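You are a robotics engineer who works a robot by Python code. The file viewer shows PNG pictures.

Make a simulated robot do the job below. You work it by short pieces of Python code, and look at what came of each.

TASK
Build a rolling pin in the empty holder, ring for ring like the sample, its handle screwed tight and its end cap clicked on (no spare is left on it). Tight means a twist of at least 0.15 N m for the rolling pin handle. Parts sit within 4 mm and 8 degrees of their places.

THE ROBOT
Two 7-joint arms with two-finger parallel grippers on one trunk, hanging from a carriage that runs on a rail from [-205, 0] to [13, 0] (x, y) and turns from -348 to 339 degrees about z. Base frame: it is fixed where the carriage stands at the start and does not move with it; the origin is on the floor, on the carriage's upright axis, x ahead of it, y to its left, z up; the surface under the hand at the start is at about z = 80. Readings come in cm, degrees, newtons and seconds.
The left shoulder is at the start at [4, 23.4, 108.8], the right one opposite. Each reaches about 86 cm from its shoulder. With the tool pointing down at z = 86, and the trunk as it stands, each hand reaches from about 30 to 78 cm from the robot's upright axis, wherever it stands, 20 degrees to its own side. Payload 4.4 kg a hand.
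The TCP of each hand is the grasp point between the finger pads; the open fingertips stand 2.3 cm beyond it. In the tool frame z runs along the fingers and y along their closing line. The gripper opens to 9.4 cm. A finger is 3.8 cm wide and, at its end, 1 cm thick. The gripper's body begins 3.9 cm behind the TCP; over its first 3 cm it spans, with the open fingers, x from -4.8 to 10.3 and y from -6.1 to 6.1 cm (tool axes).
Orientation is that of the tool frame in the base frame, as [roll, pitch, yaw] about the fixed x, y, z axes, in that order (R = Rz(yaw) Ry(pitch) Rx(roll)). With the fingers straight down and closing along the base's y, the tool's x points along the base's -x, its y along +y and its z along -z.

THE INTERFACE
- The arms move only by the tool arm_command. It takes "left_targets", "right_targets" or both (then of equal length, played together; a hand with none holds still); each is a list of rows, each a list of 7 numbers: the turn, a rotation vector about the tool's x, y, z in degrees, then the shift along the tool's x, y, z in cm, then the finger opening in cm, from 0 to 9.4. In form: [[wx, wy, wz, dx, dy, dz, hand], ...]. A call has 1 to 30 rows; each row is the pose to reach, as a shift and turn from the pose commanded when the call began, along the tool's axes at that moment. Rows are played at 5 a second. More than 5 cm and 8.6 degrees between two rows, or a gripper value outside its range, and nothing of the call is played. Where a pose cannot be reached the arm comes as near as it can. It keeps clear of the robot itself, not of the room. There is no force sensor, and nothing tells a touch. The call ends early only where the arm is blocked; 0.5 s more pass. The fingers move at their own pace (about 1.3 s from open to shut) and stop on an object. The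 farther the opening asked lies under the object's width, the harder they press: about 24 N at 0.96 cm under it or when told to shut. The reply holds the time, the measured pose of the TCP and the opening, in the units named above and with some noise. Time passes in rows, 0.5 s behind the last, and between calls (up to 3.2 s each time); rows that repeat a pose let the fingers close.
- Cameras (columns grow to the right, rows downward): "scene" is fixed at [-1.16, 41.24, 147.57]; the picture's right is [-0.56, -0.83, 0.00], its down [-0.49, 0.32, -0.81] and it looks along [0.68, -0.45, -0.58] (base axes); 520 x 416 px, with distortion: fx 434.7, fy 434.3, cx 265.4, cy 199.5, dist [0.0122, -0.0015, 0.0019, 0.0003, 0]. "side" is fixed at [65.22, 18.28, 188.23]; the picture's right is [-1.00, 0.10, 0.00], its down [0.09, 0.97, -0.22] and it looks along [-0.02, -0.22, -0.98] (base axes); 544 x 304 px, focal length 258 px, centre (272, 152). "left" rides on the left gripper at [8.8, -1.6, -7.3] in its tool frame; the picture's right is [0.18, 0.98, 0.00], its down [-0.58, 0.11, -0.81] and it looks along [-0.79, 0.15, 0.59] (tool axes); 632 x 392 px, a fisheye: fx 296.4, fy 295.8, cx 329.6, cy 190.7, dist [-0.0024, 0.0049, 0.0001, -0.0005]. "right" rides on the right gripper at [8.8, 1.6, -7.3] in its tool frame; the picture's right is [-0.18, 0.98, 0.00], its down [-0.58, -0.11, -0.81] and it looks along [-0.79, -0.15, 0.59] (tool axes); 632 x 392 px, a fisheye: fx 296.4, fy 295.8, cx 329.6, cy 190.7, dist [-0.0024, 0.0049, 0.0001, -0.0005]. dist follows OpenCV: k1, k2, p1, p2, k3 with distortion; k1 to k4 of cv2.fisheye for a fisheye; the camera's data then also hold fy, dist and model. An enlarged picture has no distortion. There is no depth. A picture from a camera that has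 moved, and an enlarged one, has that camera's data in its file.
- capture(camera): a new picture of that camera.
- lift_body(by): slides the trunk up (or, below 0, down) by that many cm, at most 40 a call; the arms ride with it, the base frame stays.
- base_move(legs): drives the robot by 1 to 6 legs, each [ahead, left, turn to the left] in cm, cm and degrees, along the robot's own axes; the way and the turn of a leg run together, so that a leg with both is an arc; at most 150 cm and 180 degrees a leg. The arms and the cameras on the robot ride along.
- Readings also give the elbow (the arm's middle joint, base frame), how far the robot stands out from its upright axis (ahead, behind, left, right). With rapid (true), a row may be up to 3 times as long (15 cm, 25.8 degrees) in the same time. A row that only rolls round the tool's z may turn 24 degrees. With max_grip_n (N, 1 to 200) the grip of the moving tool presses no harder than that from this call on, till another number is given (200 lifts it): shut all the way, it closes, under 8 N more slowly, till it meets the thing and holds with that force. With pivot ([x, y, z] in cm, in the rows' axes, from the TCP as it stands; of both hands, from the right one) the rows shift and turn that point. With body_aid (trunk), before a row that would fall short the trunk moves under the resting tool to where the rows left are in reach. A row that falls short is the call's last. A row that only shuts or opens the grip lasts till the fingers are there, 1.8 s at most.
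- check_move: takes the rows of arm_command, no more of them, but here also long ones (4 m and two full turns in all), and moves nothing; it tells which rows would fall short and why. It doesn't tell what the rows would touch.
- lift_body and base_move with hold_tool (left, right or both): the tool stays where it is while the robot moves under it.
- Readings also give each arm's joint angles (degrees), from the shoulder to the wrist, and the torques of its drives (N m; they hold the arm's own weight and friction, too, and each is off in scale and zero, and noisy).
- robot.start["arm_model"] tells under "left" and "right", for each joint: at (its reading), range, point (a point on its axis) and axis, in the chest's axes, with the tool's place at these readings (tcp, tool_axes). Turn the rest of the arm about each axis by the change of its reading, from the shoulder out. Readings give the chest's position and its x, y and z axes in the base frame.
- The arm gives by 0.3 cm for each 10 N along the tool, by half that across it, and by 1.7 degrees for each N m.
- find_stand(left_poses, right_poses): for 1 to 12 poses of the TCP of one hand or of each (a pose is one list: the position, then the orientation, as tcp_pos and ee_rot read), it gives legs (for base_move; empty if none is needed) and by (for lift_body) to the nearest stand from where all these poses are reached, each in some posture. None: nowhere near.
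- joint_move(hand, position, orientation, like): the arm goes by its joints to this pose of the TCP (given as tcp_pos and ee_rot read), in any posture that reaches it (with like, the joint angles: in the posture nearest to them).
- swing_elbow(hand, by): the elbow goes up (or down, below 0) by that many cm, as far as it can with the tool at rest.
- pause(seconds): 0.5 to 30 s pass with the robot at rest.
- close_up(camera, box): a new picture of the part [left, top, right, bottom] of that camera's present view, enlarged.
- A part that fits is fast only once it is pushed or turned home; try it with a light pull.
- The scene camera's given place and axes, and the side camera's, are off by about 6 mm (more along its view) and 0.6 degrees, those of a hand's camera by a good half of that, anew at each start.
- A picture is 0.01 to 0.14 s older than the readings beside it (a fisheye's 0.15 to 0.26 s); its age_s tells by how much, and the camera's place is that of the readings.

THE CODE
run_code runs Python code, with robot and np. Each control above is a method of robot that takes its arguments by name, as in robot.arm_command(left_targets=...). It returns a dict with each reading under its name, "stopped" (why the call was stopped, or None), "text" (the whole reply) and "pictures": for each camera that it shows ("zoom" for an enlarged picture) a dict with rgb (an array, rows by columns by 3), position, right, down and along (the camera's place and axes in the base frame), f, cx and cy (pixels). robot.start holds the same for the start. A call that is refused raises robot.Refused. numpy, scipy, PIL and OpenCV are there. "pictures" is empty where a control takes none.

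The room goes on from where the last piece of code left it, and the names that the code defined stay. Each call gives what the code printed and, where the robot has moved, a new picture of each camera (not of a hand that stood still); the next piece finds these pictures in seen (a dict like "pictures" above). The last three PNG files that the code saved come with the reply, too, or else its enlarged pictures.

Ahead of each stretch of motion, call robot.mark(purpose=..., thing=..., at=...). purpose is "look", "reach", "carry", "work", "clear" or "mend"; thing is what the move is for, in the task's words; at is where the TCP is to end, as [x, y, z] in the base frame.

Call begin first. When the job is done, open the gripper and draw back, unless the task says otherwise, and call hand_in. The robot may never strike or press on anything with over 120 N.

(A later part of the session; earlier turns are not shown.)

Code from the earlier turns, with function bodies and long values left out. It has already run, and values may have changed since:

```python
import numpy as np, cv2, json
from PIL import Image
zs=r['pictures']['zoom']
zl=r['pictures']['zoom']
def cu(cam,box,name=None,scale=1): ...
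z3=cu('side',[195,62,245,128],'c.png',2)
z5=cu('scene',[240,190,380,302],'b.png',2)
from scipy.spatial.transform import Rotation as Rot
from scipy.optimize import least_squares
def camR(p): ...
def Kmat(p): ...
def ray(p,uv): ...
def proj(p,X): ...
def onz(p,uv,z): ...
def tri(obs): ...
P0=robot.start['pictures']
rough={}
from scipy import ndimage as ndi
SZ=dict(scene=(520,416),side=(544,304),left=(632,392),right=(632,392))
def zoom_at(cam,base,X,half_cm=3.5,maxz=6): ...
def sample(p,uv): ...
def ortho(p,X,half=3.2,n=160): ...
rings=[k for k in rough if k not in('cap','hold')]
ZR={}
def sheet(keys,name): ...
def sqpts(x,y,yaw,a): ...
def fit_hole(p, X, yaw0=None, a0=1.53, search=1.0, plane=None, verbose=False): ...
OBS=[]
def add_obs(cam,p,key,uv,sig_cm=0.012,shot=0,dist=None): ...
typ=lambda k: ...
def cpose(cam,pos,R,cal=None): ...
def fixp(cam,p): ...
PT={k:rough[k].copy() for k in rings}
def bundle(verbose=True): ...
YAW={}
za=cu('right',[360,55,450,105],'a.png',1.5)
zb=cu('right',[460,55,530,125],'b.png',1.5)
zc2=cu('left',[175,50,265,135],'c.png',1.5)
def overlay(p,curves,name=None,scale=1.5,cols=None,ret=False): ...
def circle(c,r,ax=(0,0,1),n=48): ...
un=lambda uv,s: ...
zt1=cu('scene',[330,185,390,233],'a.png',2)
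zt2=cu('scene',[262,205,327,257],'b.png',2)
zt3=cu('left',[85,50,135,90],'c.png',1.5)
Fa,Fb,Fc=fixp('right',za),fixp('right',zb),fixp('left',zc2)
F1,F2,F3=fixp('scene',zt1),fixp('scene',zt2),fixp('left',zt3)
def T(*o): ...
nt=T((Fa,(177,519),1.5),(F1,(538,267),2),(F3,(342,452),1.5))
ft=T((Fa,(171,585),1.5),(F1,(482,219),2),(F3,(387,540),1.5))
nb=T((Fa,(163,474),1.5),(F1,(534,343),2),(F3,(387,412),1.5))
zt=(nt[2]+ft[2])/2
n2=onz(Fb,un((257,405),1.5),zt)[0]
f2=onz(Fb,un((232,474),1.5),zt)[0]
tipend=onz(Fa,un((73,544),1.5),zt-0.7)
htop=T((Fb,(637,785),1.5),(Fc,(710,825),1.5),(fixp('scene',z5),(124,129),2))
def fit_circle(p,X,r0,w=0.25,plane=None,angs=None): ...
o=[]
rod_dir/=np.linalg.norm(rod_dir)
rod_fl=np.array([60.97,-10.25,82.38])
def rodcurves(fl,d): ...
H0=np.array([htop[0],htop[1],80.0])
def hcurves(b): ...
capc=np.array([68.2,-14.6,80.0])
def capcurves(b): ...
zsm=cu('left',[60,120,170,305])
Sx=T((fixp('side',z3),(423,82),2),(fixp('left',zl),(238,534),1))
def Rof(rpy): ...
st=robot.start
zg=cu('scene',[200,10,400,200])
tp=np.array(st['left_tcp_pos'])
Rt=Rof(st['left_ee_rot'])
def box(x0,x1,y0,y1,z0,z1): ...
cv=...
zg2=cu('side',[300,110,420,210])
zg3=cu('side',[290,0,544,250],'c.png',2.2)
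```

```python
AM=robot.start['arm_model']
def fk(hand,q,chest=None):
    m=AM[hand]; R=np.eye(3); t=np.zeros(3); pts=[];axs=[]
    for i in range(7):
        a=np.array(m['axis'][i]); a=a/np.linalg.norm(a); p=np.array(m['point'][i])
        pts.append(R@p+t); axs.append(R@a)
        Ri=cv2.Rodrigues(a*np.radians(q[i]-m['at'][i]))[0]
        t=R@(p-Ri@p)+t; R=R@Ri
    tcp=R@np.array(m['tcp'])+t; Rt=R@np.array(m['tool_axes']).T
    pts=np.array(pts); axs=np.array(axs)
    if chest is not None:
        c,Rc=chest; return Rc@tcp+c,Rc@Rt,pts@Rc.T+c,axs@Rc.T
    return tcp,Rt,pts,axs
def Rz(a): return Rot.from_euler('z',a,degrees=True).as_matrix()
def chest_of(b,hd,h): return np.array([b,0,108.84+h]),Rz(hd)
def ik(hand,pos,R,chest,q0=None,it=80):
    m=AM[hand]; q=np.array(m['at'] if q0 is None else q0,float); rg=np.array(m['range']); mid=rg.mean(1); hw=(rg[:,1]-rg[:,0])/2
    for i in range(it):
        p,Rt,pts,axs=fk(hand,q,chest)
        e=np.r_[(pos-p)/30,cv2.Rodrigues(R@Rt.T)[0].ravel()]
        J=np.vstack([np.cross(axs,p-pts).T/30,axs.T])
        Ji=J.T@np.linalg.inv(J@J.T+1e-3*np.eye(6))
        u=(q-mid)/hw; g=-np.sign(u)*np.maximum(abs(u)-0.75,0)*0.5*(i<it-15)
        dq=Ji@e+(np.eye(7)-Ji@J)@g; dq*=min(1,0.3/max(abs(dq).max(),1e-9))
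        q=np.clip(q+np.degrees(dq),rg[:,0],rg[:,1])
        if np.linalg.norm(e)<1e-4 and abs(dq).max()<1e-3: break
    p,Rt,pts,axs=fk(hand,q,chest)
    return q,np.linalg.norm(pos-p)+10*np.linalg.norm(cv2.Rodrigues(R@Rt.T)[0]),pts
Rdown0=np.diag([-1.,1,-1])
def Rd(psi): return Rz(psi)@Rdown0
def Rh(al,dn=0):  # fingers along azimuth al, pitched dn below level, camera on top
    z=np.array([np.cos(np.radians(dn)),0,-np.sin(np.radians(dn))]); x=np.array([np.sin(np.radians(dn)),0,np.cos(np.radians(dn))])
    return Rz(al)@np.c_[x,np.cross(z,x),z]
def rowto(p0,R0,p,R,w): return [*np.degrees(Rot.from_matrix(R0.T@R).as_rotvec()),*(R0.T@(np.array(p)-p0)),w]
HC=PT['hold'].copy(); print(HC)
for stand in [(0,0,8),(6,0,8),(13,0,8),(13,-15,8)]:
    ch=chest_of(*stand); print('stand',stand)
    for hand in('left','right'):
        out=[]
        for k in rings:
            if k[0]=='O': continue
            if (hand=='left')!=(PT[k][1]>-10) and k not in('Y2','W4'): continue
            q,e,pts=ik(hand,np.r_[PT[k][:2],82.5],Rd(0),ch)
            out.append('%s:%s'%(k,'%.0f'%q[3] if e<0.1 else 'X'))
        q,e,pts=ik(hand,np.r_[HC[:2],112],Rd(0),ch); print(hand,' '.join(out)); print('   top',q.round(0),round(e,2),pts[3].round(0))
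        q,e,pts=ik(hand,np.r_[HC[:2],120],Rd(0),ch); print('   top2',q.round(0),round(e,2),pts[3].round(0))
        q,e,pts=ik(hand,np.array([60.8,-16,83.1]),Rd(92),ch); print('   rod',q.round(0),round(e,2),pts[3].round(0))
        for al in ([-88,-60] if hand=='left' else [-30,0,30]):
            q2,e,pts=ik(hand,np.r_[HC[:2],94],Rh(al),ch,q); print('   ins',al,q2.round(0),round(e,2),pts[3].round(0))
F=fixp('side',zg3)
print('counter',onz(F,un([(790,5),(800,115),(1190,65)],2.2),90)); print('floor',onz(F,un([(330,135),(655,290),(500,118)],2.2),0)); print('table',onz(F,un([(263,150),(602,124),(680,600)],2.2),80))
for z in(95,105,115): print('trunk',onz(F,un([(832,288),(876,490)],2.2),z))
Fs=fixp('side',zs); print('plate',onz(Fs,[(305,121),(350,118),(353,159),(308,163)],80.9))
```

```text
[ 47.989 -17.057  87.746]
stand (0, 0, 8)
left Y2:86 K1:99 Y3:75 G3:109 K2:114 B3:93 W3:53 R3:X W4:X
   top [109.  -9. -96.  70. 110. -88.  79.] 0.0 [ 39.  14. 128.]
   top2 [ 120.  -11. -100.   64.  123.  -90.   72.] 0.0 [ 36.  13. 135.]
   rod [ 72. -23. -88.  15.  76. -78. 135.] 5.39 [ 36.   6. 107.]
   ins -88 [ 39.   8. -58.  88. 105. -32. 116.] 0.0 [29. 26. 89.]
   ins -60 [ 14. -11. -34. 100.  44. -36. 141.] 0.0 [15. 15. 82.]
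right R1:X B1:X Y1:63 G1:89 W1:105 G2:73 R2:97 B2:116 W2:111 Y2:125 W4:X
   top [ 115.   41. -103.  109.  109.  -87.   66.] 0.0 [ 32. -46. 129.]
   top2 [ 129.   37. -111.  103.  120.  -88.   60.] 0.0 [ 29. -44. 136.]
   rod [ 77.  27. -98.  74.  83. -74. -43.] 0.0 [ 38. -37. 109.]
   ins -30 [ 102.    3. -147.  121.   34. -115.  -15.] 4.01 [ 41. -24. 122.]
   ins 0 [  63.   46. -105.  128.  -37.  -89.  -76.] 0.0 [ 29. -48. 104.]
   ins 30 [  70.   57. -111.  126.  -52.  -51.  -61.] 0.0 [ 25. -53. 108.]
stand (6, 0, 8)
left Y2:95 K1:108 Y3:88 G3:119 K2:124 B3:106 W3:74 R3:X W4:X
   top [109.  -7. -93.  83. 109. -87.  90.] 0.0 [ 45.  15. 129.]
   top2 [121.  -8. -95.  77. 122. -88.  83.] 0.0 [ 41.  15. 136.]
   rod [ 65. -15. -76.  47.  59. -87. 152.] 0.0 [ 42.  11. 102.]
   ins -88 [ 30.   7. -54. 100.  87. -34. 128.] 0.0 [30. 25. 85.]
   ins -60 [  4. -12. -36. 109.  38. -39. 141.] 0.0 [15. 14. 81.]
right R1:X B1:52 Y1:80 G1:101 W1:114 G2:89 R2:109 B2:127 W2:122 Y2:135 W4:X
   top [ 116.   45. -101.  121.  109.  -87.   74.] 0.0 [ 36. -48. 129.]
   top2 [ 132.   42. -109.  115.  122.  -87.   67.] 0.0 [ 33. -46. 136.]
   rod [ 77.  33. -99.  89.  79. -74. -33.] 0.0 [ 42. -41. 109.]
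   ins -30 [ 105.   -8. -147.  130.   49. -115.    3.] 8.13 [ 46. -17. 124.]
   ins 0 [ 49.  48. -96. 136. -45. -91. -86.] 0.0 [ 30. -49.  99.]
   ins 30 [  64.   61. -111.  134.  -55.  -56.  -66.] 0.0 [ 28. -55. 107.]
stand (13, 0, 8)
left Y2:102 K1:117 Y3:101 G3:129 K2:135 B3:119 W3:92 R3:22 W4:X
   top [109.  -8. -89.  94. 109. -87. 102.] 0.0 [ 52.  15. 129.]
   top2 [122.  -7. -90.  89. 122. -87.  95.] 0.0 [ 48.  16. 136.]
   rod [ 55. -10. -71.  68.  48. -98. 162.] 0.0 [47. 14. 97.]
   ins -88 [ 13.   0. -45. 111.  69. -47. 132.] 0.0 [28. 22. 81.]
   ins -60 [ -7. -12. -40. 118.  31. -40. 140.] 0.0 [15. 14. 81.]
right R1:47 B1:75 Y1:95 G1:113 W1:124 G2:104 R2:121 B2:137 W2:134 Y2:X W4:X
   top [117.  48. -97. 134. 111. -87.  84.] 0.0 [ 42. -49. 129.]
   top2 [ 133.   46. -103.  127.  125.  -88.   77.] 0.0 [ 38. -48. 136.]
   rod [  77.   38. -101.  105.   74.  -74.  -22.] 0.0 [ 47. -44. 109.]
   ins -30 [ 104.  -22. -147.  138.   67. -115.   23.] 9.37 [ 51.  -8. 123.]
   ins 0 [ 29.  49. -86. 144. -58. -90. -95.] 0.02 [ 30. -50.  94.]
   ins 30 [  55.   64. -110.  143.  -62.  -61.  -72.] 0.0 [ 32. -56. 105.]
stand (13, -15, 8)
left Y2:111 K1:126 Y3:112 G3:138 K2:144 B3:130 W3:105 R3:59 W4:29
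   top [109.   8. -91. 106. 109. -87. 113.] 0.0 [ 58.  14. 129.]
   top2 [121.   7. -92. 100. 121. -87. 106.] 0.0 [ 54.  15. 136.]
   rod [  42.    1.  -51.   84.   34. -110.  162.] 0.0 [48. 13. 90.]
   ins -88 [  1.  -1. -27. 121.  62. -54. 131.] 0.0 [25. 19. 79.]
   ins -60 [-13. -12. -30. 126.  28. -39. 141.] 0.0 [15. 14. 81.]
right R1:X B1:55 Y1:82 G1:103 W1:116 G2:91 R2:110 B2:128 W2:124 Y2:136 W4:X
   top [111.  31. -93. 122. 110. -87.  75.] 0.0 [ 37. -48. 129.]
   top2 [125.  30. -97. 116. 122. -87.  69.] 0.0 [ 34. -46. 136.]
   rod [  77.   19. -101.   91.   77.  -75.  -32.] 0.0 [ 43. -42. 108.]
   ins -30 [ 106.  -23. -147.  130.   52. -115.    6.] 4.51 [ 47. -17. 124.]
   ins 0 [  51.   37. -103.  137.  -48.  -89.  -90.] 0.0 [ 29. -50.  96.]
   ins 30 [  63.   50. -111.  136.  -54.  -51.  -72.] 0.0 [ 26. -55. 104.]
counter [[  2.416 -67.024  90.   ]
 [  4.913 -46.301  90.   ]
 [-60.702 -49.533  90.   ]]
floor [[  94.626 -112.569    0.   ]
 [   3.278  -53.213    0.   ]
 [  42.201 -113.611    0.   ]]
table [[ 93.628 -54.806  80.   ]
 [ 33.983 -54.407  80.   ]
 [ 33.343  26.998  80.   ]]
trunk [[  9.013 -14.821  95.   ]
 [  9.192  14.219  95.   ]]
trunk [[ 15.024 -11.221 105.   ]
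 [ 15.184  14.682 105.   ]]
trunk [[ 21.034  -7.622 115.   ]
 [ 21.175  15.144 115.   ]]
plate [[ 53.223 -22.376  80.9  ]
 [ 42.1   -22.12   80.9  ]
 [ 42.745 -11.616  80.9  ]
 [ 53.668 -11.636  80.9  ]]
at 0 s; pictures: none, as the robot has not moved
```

```python
from scipy.spatial.transform import Slerp
ST=dict(robot.start)
CMD={h:[np.array(robot.start[h+'_tcp_pos'],float),Rd(0),9.4] for h in('left','right')}
CMD['left'][0]=np.array([44.14,8.15,114.35]); CMD['right'][0]=np.array([40.97,-32.95,117.9])
def meas(h,s=None):
    s=s or ST; return np.array(s[h+'_tcp_pos'],float),Rof(s[h+'_ee_rot'])
def chest_now(): return np.array(ST['chest position'],float),np.array(ST['chest axes'],float).T
def path(hand,wps,win=0.6,start=None):
    # wps: (pos,R,width,v cm/s[,w deg/s]); None keeps the value
    p,R,w=start or CMD[hand]; ts=[0];P=[np.array(p,float)];Q=[R];Wd=[w]
    for wp in wps:
        p2=P[-1] if wp[0] is None else np.array(wp[0],float); R2=Q[-1] if wp[1] is None else wp[1]; w2=Wd[-1] if wp[2] is None else wp[2]
        an=np.degrees(Rot.from_matrix(Q[-1].T@R2).magnitude())
        ts.append(ts[-1]+max(np.linalg.norm(p2-P[-1])/wp[3],an/(wp[4] if len(wp)>4 else 40),0.05)); P.append(p2);Q.append(R2);Wd.append(w2)
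    ts=np.array(ts);P=np.array(P); n=int(np.ceil((ts[-1]+win)/0.2-0.25)); sl=Slerp(ts,Rot.from_matrix(np.array(Q)))
    out=[]; k=np.linspace(-.5,.5,21)*win; kw=np.hanning(23)[1:-1]; kw/=kw.sum()
    for i in range(1,n+1):
        t=np.clip(-win/2+(ts[-1]+win)*i/n+k,0,ts[-1])
        out.append((np.array([np.interp(t,ts,P[:,j])@kw for j in range(3)]),sl(t).mean(kw).as_matrix(),float(np.interp(t[10],ts,Wd))))
    out[-1]=(P[-1],Q[-1],Wd[-1])
    return out
def grip_pts(hand,w):
    G=lambda a,b,c:np.array(np.meshgrid(a,b,c)).reshape(3,-1).T
    L=np.linspace; s=-1 if hand=='left' else 1
    f=np.vstack([G(L(-1.9,1.9,7),[w/2,w/2+1.0],[2.3,1.5,0.7]),G(L(-1.9,1.9,7),[w/2,w/2+1.45],[0,-1.3,-2.6,-4])])
    return dict(finger=np.vstack([f,f*[1,-1,1]]),body=np.vstack([G(L(-2.6,2.6,6),L(-5.3,5.3,11),L(-3.9,-10,5)),G(L(-5.2,-2.6,3),L(-1.8,1.8,4),L(-6,-12,5))]),
      cam=np.vstack([G(L(7.6,11.3,4),s*1.7+L(-1.7,1.7,3),L(-6,-9.8,4)),np.array([L(3,9,6),L(0,s*1.6,6),L(-10,-8.5,6)]).T]))
def cyl(c,r,z0,z1):
    def f(P):
        a=np.hypot(P[:,0]-c[0],P[:,1]-c[1])-r; b=np.maximum(z0-P[:,2],P[:,2]-z1)
        return np.where((a<0)&(b<0),np.maximum(a,b),np.hypot(np.maximum(a,0),np.maximum(b,0)))
    return f
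def bx(lo,hi):
    def f(P):
        d=np.maximum(np.array(lo)-P,P-np.array(hi)); return np.where((d<0).all(1),d.max(1),np.linalg.norm(np.maximum(d,0),axis=1))
    return f
THK=lambda k:1.4 if typ(k)=='c' else 0.8
RAD=lambda k:{'K':3.2,'O':3.0,'W':2.4}.get(k[0],2.6)
OB=dict(table=bx([33.3,-55,76],[94,150,80]),plate=bx([42.4,-22.6,80],[53.6,-11.5,81]),holder=cyl(HC,3,80,87.75),sample=cyl(Sx,3.3,80,114.5),splate=bx([74,-32,80],[86.5,-20,86]),
        handle=cyl(H0,2,80,86.7),cap=cyl(capc,1.25,80,81.3),cradle=bx([59,-28,80],[62.8,-3.5,80.25]),rodl=bx([59.2,-30.3,81],[62.6,-2.6,84.4]),rack=bx([36,19,80],[66,40,92]),board=bx([70,36,80],[94,70,108]),counter=bx([-100,-115,0],[6,-45,92]),wall=bx([94,-200,0],[120,200,250]))
for k in rings: OB[k]=cyl(PT[k],RAD(k),80,80+THK(k))
def clearance(hand,rows,skip=(),extra=None,n=7,chest=None,q=None,arm=True):
    q=np.array(ST[hand+'_joint angles']) if q is None else q; ch=chest or chest_now(); res={}; qs=[]; emax=0
    other='left' if hand=='right' else 'right'
    _,_,op,_=fk(other,ST[other+'_joint angles'],chest_now()); pO,RO=meas(other)
    oP=np.vstack([np.linspace(op[1],op[3],8),np.linspace(op[3],op[5],8),[pO+RO@v for v in([0,0,-7],[0,0,-2],[7,0,-8])]])
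    for i,(p,R,w) in enumerate(rows):
        parts={k:(v@R.T+p,0) for k,v in grip_pts(hand,w).items()}
        if extra is not None: parts['load']=(extra@R.T+p,0)
        if arm:
            q,e,pts=ik(hand,p,R,ch,q,40); qs.append(q); emax=max(emax,e)
            parts['wrist']=(pts[5:6],6.3); parts['fore']=(np.linspace(pts[3],pts[5],10)[:-1],5); parts['upper']=(np.linspace(pts[1],pts[3],8),7)
        for pn,(P,r) in parts.items():
            for on,f in OB.items():
                if on in skip: continue
                d=f(P).min()-r
                if d<res.get(on,(99,))[0]: res[on]=(round(float(d),2),pn,i)
            d=np.linalg.norm(P[:,None]-oP[None],axis=2).min()-r-6
            if d<res.get('other',(99,))[0]: res['other']=(round(float(d),2),pn,i)
    print(len(rows),'rows; clear:',sorted(res.items(),key=lambda kv:kv[1][0])[:n],'other',res['other'])
    if arm: print('  q end',q.round(0),'elbow',pts[3].round(0),'ikerr',round(emax,2))
    return q
def torows(hand,rows):
    p0,R0,_=CMD[hand]; return [[float(v) for v in rowto(p0,R0,p,R,min(9.4,max(0,w)))] for p,R,w in rows]
def chk(hand,rows):
    r=robot.check_move(**{hand+'_targets':torows(hand,rows)}); print('check:',r['text'][:500])
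def report(h):
    p,R=meas(h); print(h,'t',ST['time'],'tcp',p,'err',(p-CMD[h][0]).round(2),np.degrees(Rot.from_matrix(R@CMD[h][1].T).as_rotvec()).round(2),'w',ST[h+'_width'],'q',ST[h+'_joint angles'],'elbow',ST[h+'_elbow'],'chest',ST['chest position'],'tq',ST[h+'_joint torques'])
def go(left=None,right=None,**kw):
    global ST
    rr={h:r for h,r in(('left',left),('right',right)) if r}
    n=max(len(r) for r in rr.values()); rr={h:list(r)+[r[-1]]*(n-len(r)) for h,r in rr.items()}
    s=robot.arm_command(**{h+'_targets':torows(h,r) for h,r in rr.items()},**kw)
    ST={**ST,**s}
    for h,r in rr.items(): CMD[h]=[np.array(r[-1][0],float),r[-1][1],r[-1][2]]; report(h)
    if s['stopped']: print('STOPPED',s['stopped'],s['text']); raise RuntimeError('stopped')
    extra=[l for l in s['text'].split('\n') if l.split(':')[0] not in robot.start]
    if extra: print('TEXT',extra)
    return s
g0=rod_fl+rod_dir*6.2; psi_rod=np.degrees(np.arctan2(-rod_dir[1],-rod_dir[0])); print(g0,psi_rod)
rows=path('right',[([g0[0],g0[1],91.5],Rd(psi_rod),4.6,20)])
q=clearance('right',rows); chk('right',rows)
# rest of the rod path, tested only
AL=35
rest=path('right',[([g0[0],g0[1],83.1],None,None,10)],start=rows[-1]); q=clearance('right',rest,q=q,skip=('rodl',))
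rodpts=np.array([[t,0,0.7] for t in np.linspace(-13.8,13.8,15)])
Rins=Rh(AL); pins=np.r_[HC[:2],87.75+13.8+2]-Rins@[0,0,.7]
r2=path('right',[([g0[0],g0[1],90],None,1.4,12),(pins+[0,0,2],Rins,1.4,15,35)],start=rest[-1]); q=clearance('right',r2,q=q,skip=('rodl',),extra=rodpts)
r3=path('right',[(pins-[0,0,9],Rins,1.4,15,35)],start=r2[-1]); q=clearance('right',r3,q=q,skip=('rodl',))
chk('right',[rows[-1],rest[-1]]+r2[2::2]+[r3[-1]])
```

```text
[ 60.75  -16.446  82.38 ] 87.96353541699156
14 rows; clear: [('rodl', (4.82, 'finger', 13)), ('holder', (5.98, 'finger', 11)), ('cap', (8.39, 'finger', 13)), ('cradle', (8.95, 'finger', 13)), ('plate', (9.03, 'finger', 13)), ('table', (9.2, 'finger', 13)), ('Y3', (10.54, 'finger', 13))] other (18.33, 'wrist', 10)
  q end [ 101.   29. -110.   82.  102.  -77.  -38.] elbow [ 38. -39. 114.] ikerr 0.0
check: every row is in reach
7 rows; clear: [('cradle', (0.58, 'finger', 6)), ('table', (0.8, 'finger', 6)), ('cap', (2.84, 'finger', 6)), ('plate', (3.78, 'finger', 5)), ('holder', (4.45, 'body', 6)), ('Y3', (7.03, 'finger', 6)), ('splate', (8.14, 'body', 6))] other (18.63, 'wrist', 0)
  q end [  93.   28. -111.   79.   96.  -71.  -38.] elbow [ 39. -38. 109.] ikerr 0.0
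27 rows; clear: [('cradle', (0.73, 'finger', 0)), ('table', (0.95, 'finger', 0)), ('holder', (1.68, 'load', 20)), ('cap', (2.84, 'finger', 0)), ('O1', (3.25, 'load', 0)), ('plate', (3.78, 'finger', 0)), ('G2', (4.0, 'load', 0))] other (12.21, 'wrist', 11)
  q end [ 102.   66. -110.  139.  -17.  -39.  -74.] elbow [ 22. -56. 111.] ikerr 0.0
7 rows; clear: [('holder', (4.06, 'body', 6)), ('Y2', (8.14, 'body', 6)), ('table', (8.25, 'wrist', 6)), ('plate', (8.35, 'body', 6)), ('W2', (8.65, 'body', 6)), ('B2', (8.69, 'wrist', 6)), ('counter', (10.48, 'upper', 6))] other (18.96, 'finger', 0)
  q end [  82.   63. -111.  134.  -42.  -42.  -64.] elbow [ 23. -56. 105.] ikerr 0.0
check: every row is in reach
at 0 s; pictures: scene, side
```

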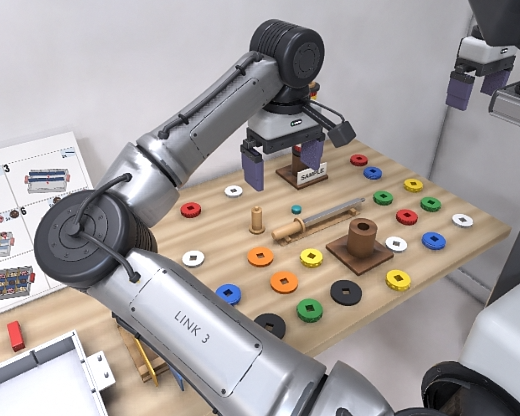

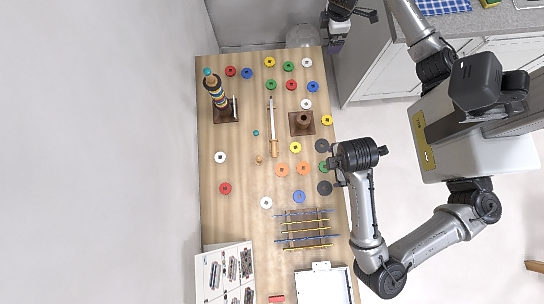

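```python
robot.mark(purpose='reach',thing='rolling pin rod',at=[float(g0[0]),float(g0[1]),83.1])
s=go(right=rows); print(s['text']); print(s['pictures'].keys())
```

```text
right t 3.6 tcp [ 60.86 -16.46  91.36] err [ 0.11 -0.01 -0.14] [ 0.1  -0.    0.04] w 4.6 q [93.2, 30.3, -97.8, 81.6, 93.7, -84.2, -37.0] elbow [37.88, -39.85, 110.39] chest [-0.1, -0.02, 109.21] tq [18.0, 0.77, 7.26, 0.0, -0.01, -0.03, -0.02]
TEXT ["right joints allow a turn about the tool's z of: [210.0, -130.0]"]
time: 3.6
left_tcp_pos: [44.13, 8.13, 114.31]
left_ee_rot: [180.0, 0.0, -180.0]
left_width: 9.42
left_joint angles: [99.0, 25.4, -65.5, 104.6, 106.4, -114.8, 84.6]
left_joint torques: [16.17, 1.02, 5.56, -2.45, 0.03, -0.08, 0.08]
left_elbow: [38.44, 36.87, 115.96]
right_tcp_pos: [60.86, -16.46, 91.36]
right_ee_rot: [180.0, 0.1, -92.0]
right_width: 4.6
right_joint angles: [93.2, 30.3, -97.8, 81.6, 93.7, -84.2, -37.0]
right_joint torques: [18.0, 0.77, 7.26, 0.0, -0.01, -0.03, -0.02]
right_elbow: [37.88, -39.85, 110.39]
right joints allow a turn about the tool's z of: [210.0, -130.0]
trunk travel left (down, up): [-22.5, 54.5]
robot x, y, heading: [0.07, 0.07, 0.0]
stands out: [66.1, 9.4, 44.3, 47.2]
chest position: [-0.1, -0.02, 109.21]
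chest axes: [[1.0, 0.0, -0.0002], [0.0, 1.0, -0.0001], [0.0002, 0.0001, 1.0]]
dict_keys([])
at 4 s; pictures: scene, right, side
```

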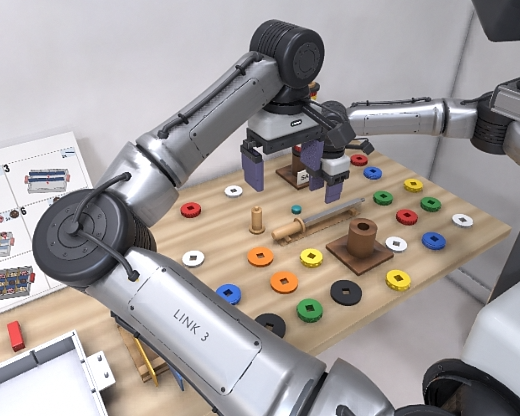

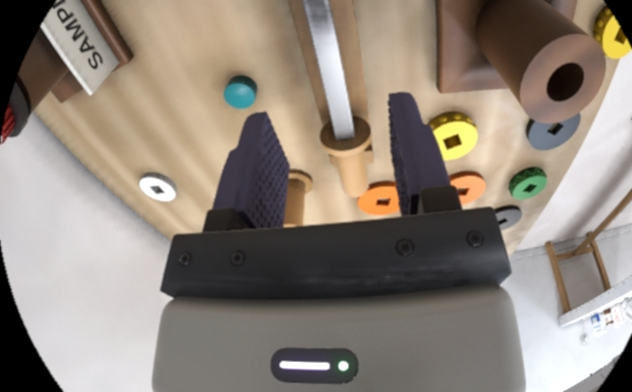

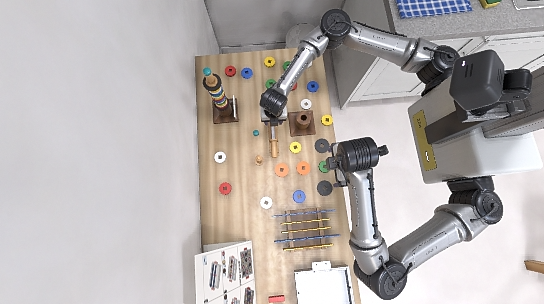

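```python
SHOT=[0]; GONE=set()
def ring_obs(cam,base,keys,name=None,add=True):
    SHOT[0]+=1; tiles=[]
    for k in keys:
        z=zoom_at(cam,fixp(cam,base),PT[k],2.6)
        if z is None: print(k,'not in view'); continue
        q=fixp(cam,z)
        if k=='hold':
            h=fit_circle(q,PT[k],1.31,0.3); ok=h['rms']<0.015 and abs(h['r']-1.31)<0.05; cur=[circle([h['x'],h['y'],PT[k][2]],h['r'])]
        else:
            h=fit_hole(q,PT[k],YAW[k],1.52,0.7); ok=h['rms']<0.012 and abs(h['a']-1.52)<0.045 and abs(h['yaw']-YAW[k])<2.5
            c=np.c_[sqpts(h['x'],h['y'],h['yaw'],h['a']),np.full(4,PT[k][2])]; cur=[c[[0,1,2,3,0]]]
        print(k,'d',(np.array([h['x'],h['y']])-PT[k][:2]).round(3),{a:round(float(h[a]),3) for a in('yaw','a','r','rms') if a in h},'ok' if ok else 'BAD')
        if ok and add: add_obs(cam,z,k,h['uv'],0.012,SHOT[0])
        tiles.append(cv2.resize(overlay(q,cur,scale=1,ret=True),(316,316)))
    if name and tiles:
        while len(tiles)%4: tiles.append(np.zeros((316,316,3),np.uint8))
        Image.fromarray(np.vstack([np.hstack(tiles[i:i+4]) for i in range(0,len(tiles),4)])).save(name)
print(seen['right']['position'])
ring_obs('right',seen['right'],['W4','Y3','O1','G3','hold'],'a.png')
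r=bundle(); print(PT['hold'],PT['Y3'],PT['W4'])
```

```text
[ 58.73 -25.16  98.68]
W4 d [-0.029 -0.166] {'yaw': -2.872, 'a': 1.518, 'rms': 0.002} ok
Y3 d [ 0.086 -0.272] {'yaw': 21.135, 'a': 1.508, 'rms': 0.001} ok
O1 d [ 0.032 -0.338] {'yaw': -15.14, 'a': 1.505, 'rms': 0.003} ok
G3 d [ 0.203 -0.431] {'yaw': -22.116, 'a': 1.502, 'rms': 0.002} ok
hold d [ 0.145 -0.227] {'r': 1.293, 'rms': 0.005} ok
scene [-0.172 -0.01  -0.025 -0.082  0.019 -0.206] sd [0.228 0.187 0.233 0.028 0.153 0.11 ] rms 0.003
side [ 0.432  0.312  0.381  0.189  0.144 -0.105] sd [0.204 0.156 0.288 0.069 0.09  0.183] rms 0.004
left [ 0.025  0.11   0.688 -0.095 -0.038  0.257] sd [0.076 0.18  0.151 0.067 0.159 0.124] rms 0.005
right [-0.321  0.045 -0.422 -0.199  0.119 -0.323] sd [0.075 0.181 0.143 0.058 0.157 0.117] rms 0.002
{'c': np.float64(81.2), 'w': np.float64(80.61), 'k': np.float64(80.601), 'o': np.float64(80.605)} [0.234 0.235 0.235 0.235] pt sd [0.127 0.127 0.234]
[ 48.081 -17.113  87.603] [52.111 -6.487 81.202] [84.406 -5.344 80.612]
at 4 s; pictures: a.png
```

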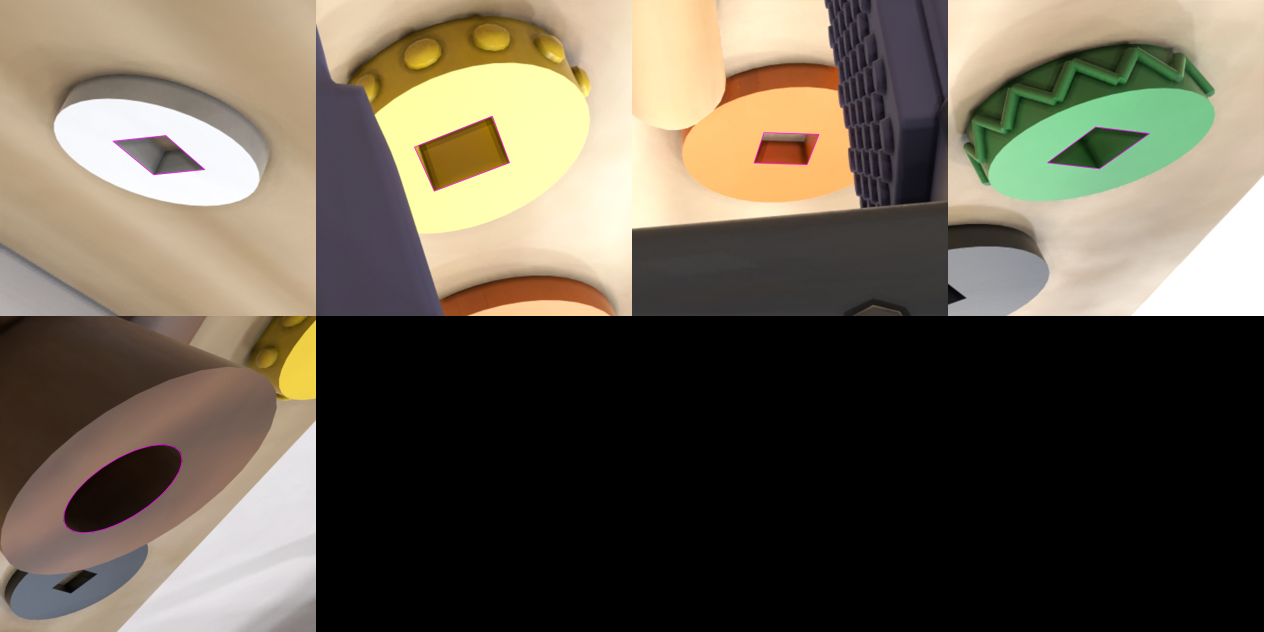

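```python
def toolcam(cam,p,s=None):
    # the picture with its camera in the tool frame
    t,R=meas(cam,s); q=fixp(cam,p); q=dict(q); q['position']=R.T@(q['position']-t)
    for a in('right','down','along'): q[a]=R.T@q[a]
    return q
fz=cu('right',[235,70,435,200]); ft_=toolcam('right',fz); print(ft_['position'],toolcam('right',seen['right'])['along'])
w=ST['right_width']
cv=box(-1.9,1.9,w/2,w/2+1,2.3,0)+box(-1.9,1.9,-w/2,-w/2-1,2.3,0)
overlay(ft_,cv,'a.png',1.8)
fzl1=cu('left',[170,65,240,135]); fzl2=cu('left',[405,100,485,180]); w=ST['left_width']
cv=box(-1.9,1.9,w/2,w/2+1,2.3,0)+box(-1.9,1.9,-w/2,-w/2-1,2.3,0)
Image.fromarray(np.hstack([overlay(toolcam('left',f),cv,scale=1,ret=True) for f in(fzl1,fzl2)])).save('b.png'); print(toolcam('left',fzl1)['position'])
fs=cu('scene',[295,150,365,215]); t,R=meas('right'); w=ST['right_width']
overlay(fixp('scene',fs),[c@R.T+t for c in box(-1.9,1.9,w/2,w/2+1,2.3,0)+box(-1.9,1.9,-w/2,-w/2-1,2.3,0)],'c.png',2)
```

```text
2.86 times; it has an f, cx and cy of its own (632, 632, 3)
[ 9.123  1.567 -7.622] [-0.794 -0.146  0.589]
6.53 times; it has an f, cx and cy of its own (632, 632, 3)
6.27 times; it has an f, cx and cy of its own (632, 632, 3)
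[ 8.256 -1.581 -7.051]
6.41 times; it has an f, cx and cy of its own (417, 520, 3)
at 4 s; pictures: a.png, b.png, c.png
```

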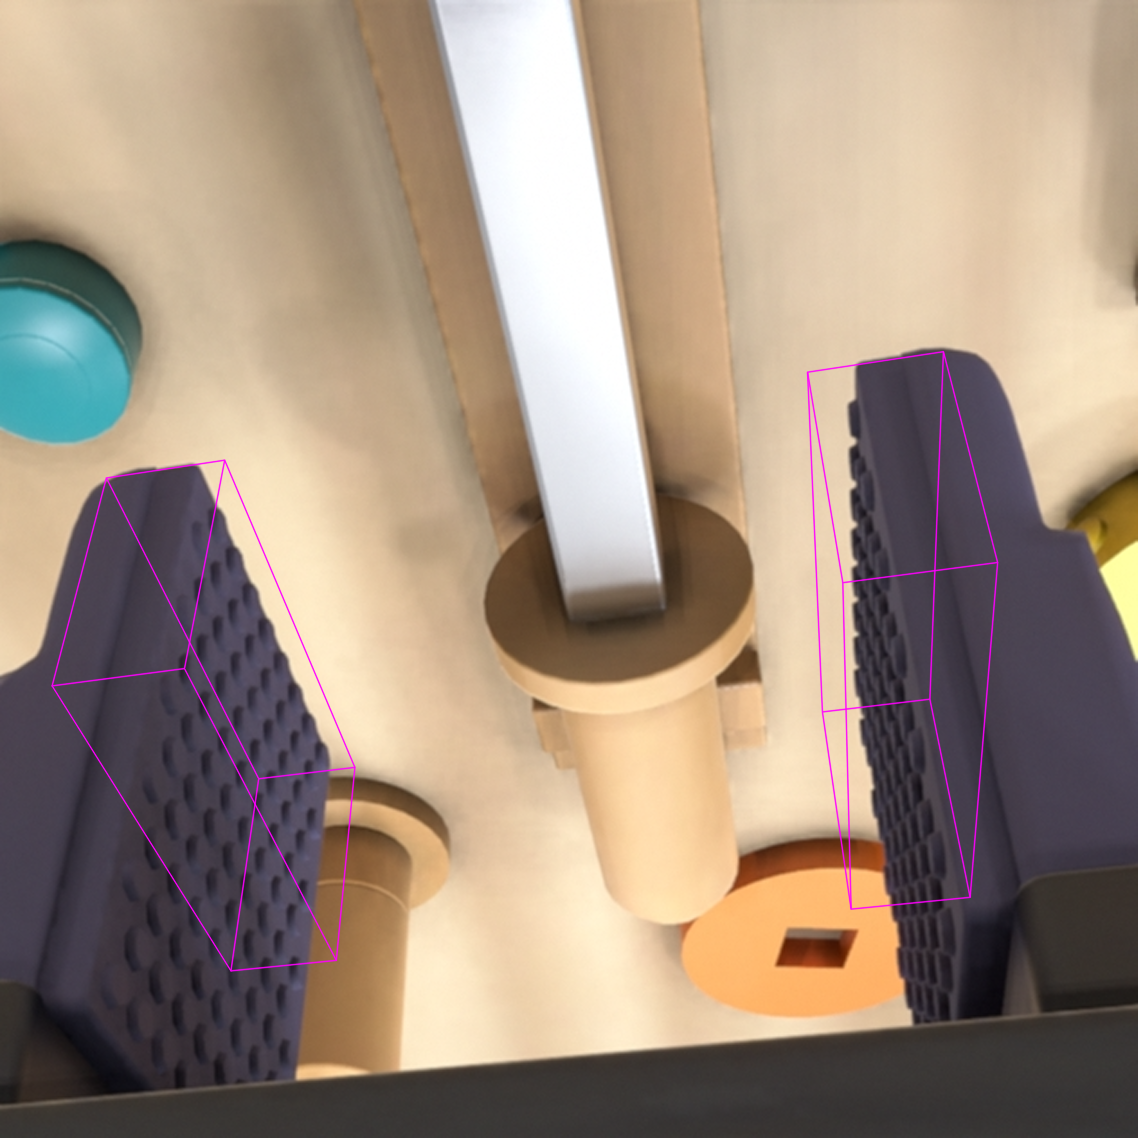

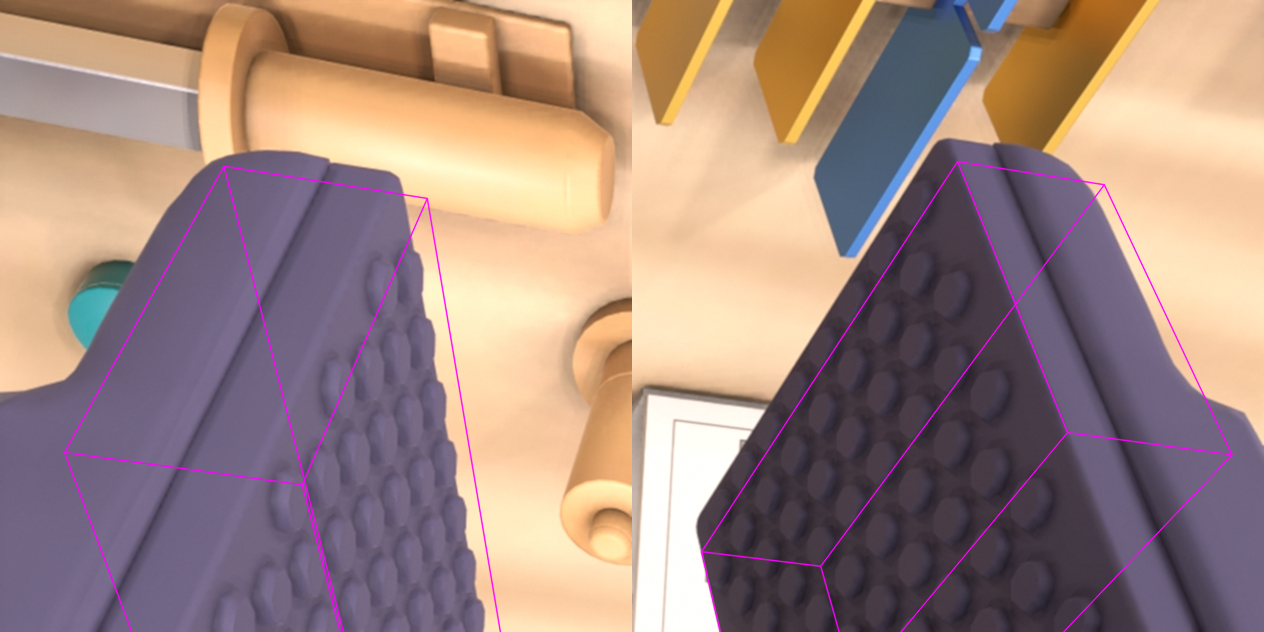

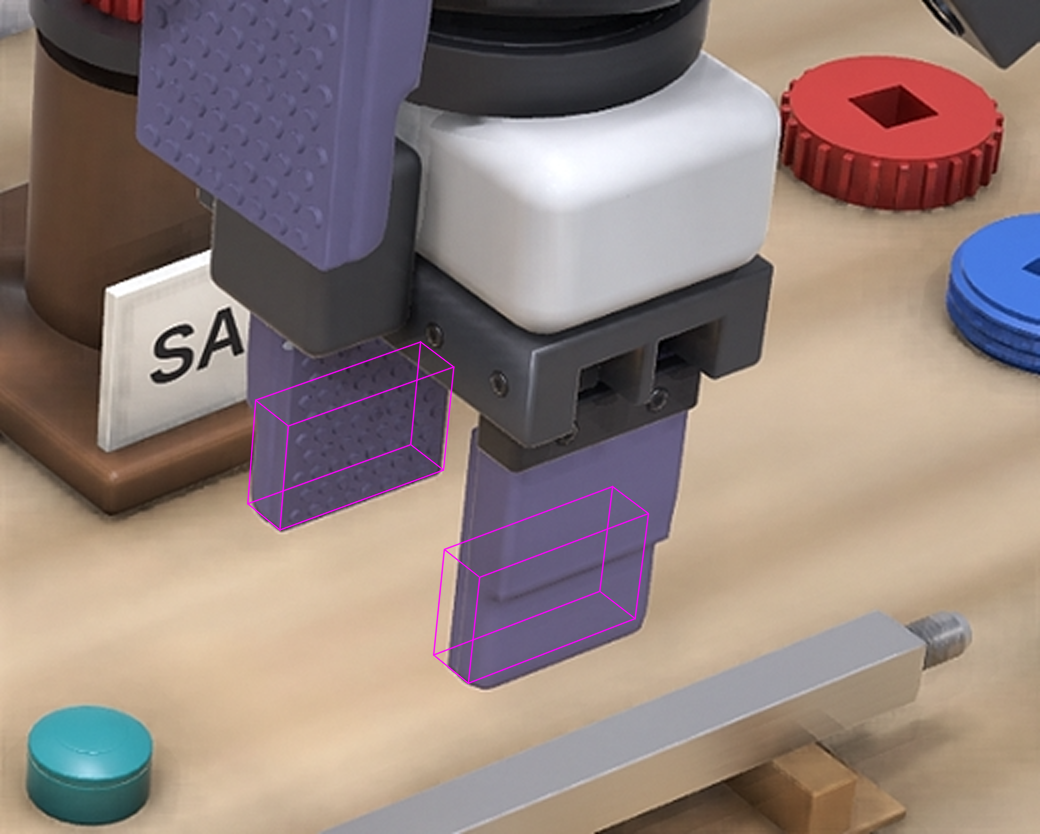

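```python
for i in range(3):
    c=robot.capture(camera='right'); print(c['text'][:300], list(c.keys())); print(c['pictures']['right']['position'],c['pictures']['right']['along'],c['pictures']['right']['age_s'])
print(fz['position'],fz['age_s'])
c=robot.check_move(right_targets=[[0,0,0,0,0,1,4.6]]); print(c)
fz=cu('right',[235,70,435,200]); ft_=toolcam('right',fz); w=4.6
cv=box(-1.9,1.9,w/2,w/2+1,2.3,0)+box(-1.9,1.9,-w/2,-w/2-1,2.3,0)
overlay(ft_,cv,'a.png',1.8)
```

```text
taken ['stopped', 'text', 'taken', 'pictures']
[ 58.73 -25.16  98.68] [ 0.175  0.787 -0.591] 0.218
taken ['stopped', 'text', 'taken', 'pictures']
[ 58.73 -25.16  98.68] [ 0.175  0.787 -0.591] 0.218
taken ['stopped', 'text', 'taken', 'pictures']
[ 58.73 -25.16  98.68] [ 0.175  0.787 -0.591] 0.218
[ 58.73 -25.16  98.68] 0.218
{'stopped': None, 'text': 'every row is in reach', 'every row is in reach': '', 'pictures': {}}
2.86 times; it has an f, cx and cy of its own (632, 632, 3)
at 4 s; pictures: scene, side, a.png
```

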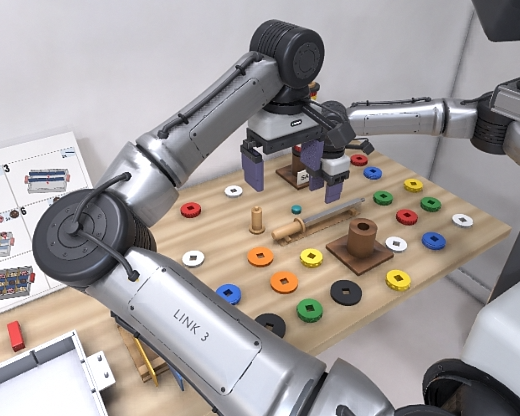

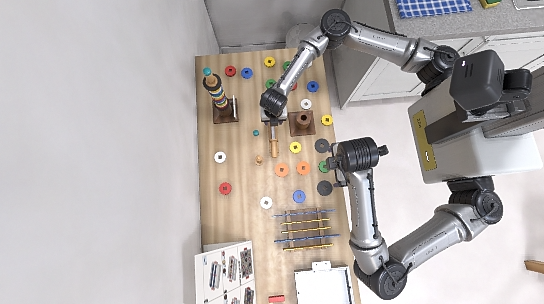

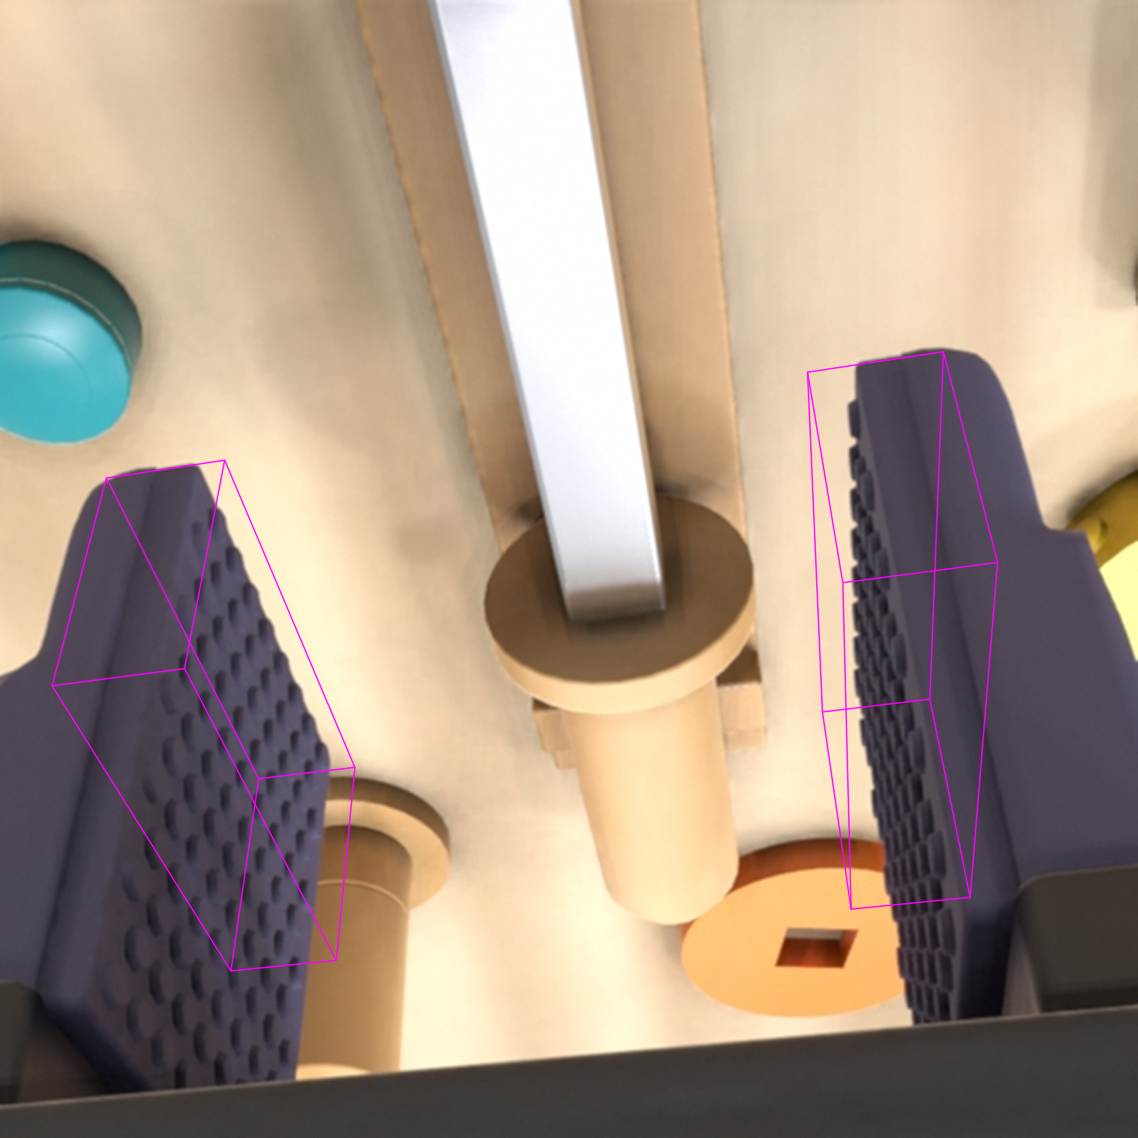

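```python
def rest(t=0.5):
    global ST
    s=robot.pause(seconds=t); ST={**ST,**s}; return s
def snap(cam): return robot.capture(camera=cam)['pictures'][cam]
rest(); report('right'); report('left')
pr=snap('right'); print(pr['position'],pr['age_s'])
OBS[:]=[o for o in OBS if o['shot']==0]
ring_obs('right',pr,['W4','Y3','O1','G3','hold'])
r=bundle(); print(PT['hold'],PT['Y3'],PT['W4'])
fz=cu('right',[235,70,435,200]); ft_=toolcam('right',fz); w=4.6
cv=box(-1.9,1.9,w/2,w/2+1,2.3,0)+box(-1.9,1.9,-w/2,-w/2-1,2.3,0)
overlay(ft_,cv,'a.png',1.8)
```

```text
right t 4.2 tcp [ 60.88 -16.45  91.39] err [ 0.13 -0.   -0.11] [ 0.1  -0.    0.04] w 4.6 q [93.2, 30.3, -97.8, 81.6, 93.8, -84.2, -37.0] elbow [37.88, -39.85, 110.39] chest [-0.08, -0.01, 109.21] tq [17.93, 0.12, 7.14, -0.95, -0.06, 0.02, -0.09]
left t 4.2 tcp [ 44.14   8.13 114.34] err [ 0.   -0.02 -0.01] [0. 0. 0.] w 9.42 q [99.1, 25.4, -65.5, 104.6, 106.4, -114.9, 84.6] elbow [38.44, 36.87, 115.96] chest [-0.08, -0.01, 109.21] tq [16.69, 1.16, 5.29, -1.8, -0.13, -0.04, 0.13]
[ 58.75 -25.15  98.7 ] 0.198
W4 d [-0.048 -0.039] {'yaw': -2.994, 'a': 1.518, 'rms': 0.002} ok
Y3 d [ 0.096 -0.01 ] {'yaw': 21.009, 'a': 1.521, 'rms': 0.001} ok
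O1 d [ 0.07  -0.067] {'yaw': -15.272, 'a': 1.515, 'rms': 0.003} ok
G3 d [ 0.142 -0.058] {'yaw': -22.227, 'a': 1.519, 'rms': 0.001} ok
hold d [0.127 0.021] {'r': 1.307, 'rms': 0.004} ok
scene [-0.259  0.055 -0.174 -0.079  0.016 -0.212] sd [0.228 0.187 0.233 0.028 0.153 0.11 ] rms 0.003
side [ 0.438  0.421  0.243  0.193  0.128 -0.111] sd [0.204 0.156 0.288 0.069 0.09  0.183] rms 0.004
left [ 0.129  0.106  0.696 -0.095 -0.037  0.249] sd [0.076 0.18  0.151 0.067 0.159 0.124] rms 0.005
right [-0.28   0.04  -0.454 -0.205  0.108 -0.371] sd [0.076 0.181 0.143 0.057 0.157 0.117] rms 0.002
{'c': np.float64(81.126), 'w': np.float64(80.533), 'k': np.float64(80.525), 'o': np.float64(80.53)} [0.234 0.235 0.235 0.236] pt sd [0.127 0.128 0.235]
[ 48.088 -17.049  87.543] [52.125 -6.407 81.129] [84.479 -5.261 80.534]
2.86 times; it has an f, cx and cy of its own (632, 632, 3)
at 4 s; pictures: scene, side, a.png
```

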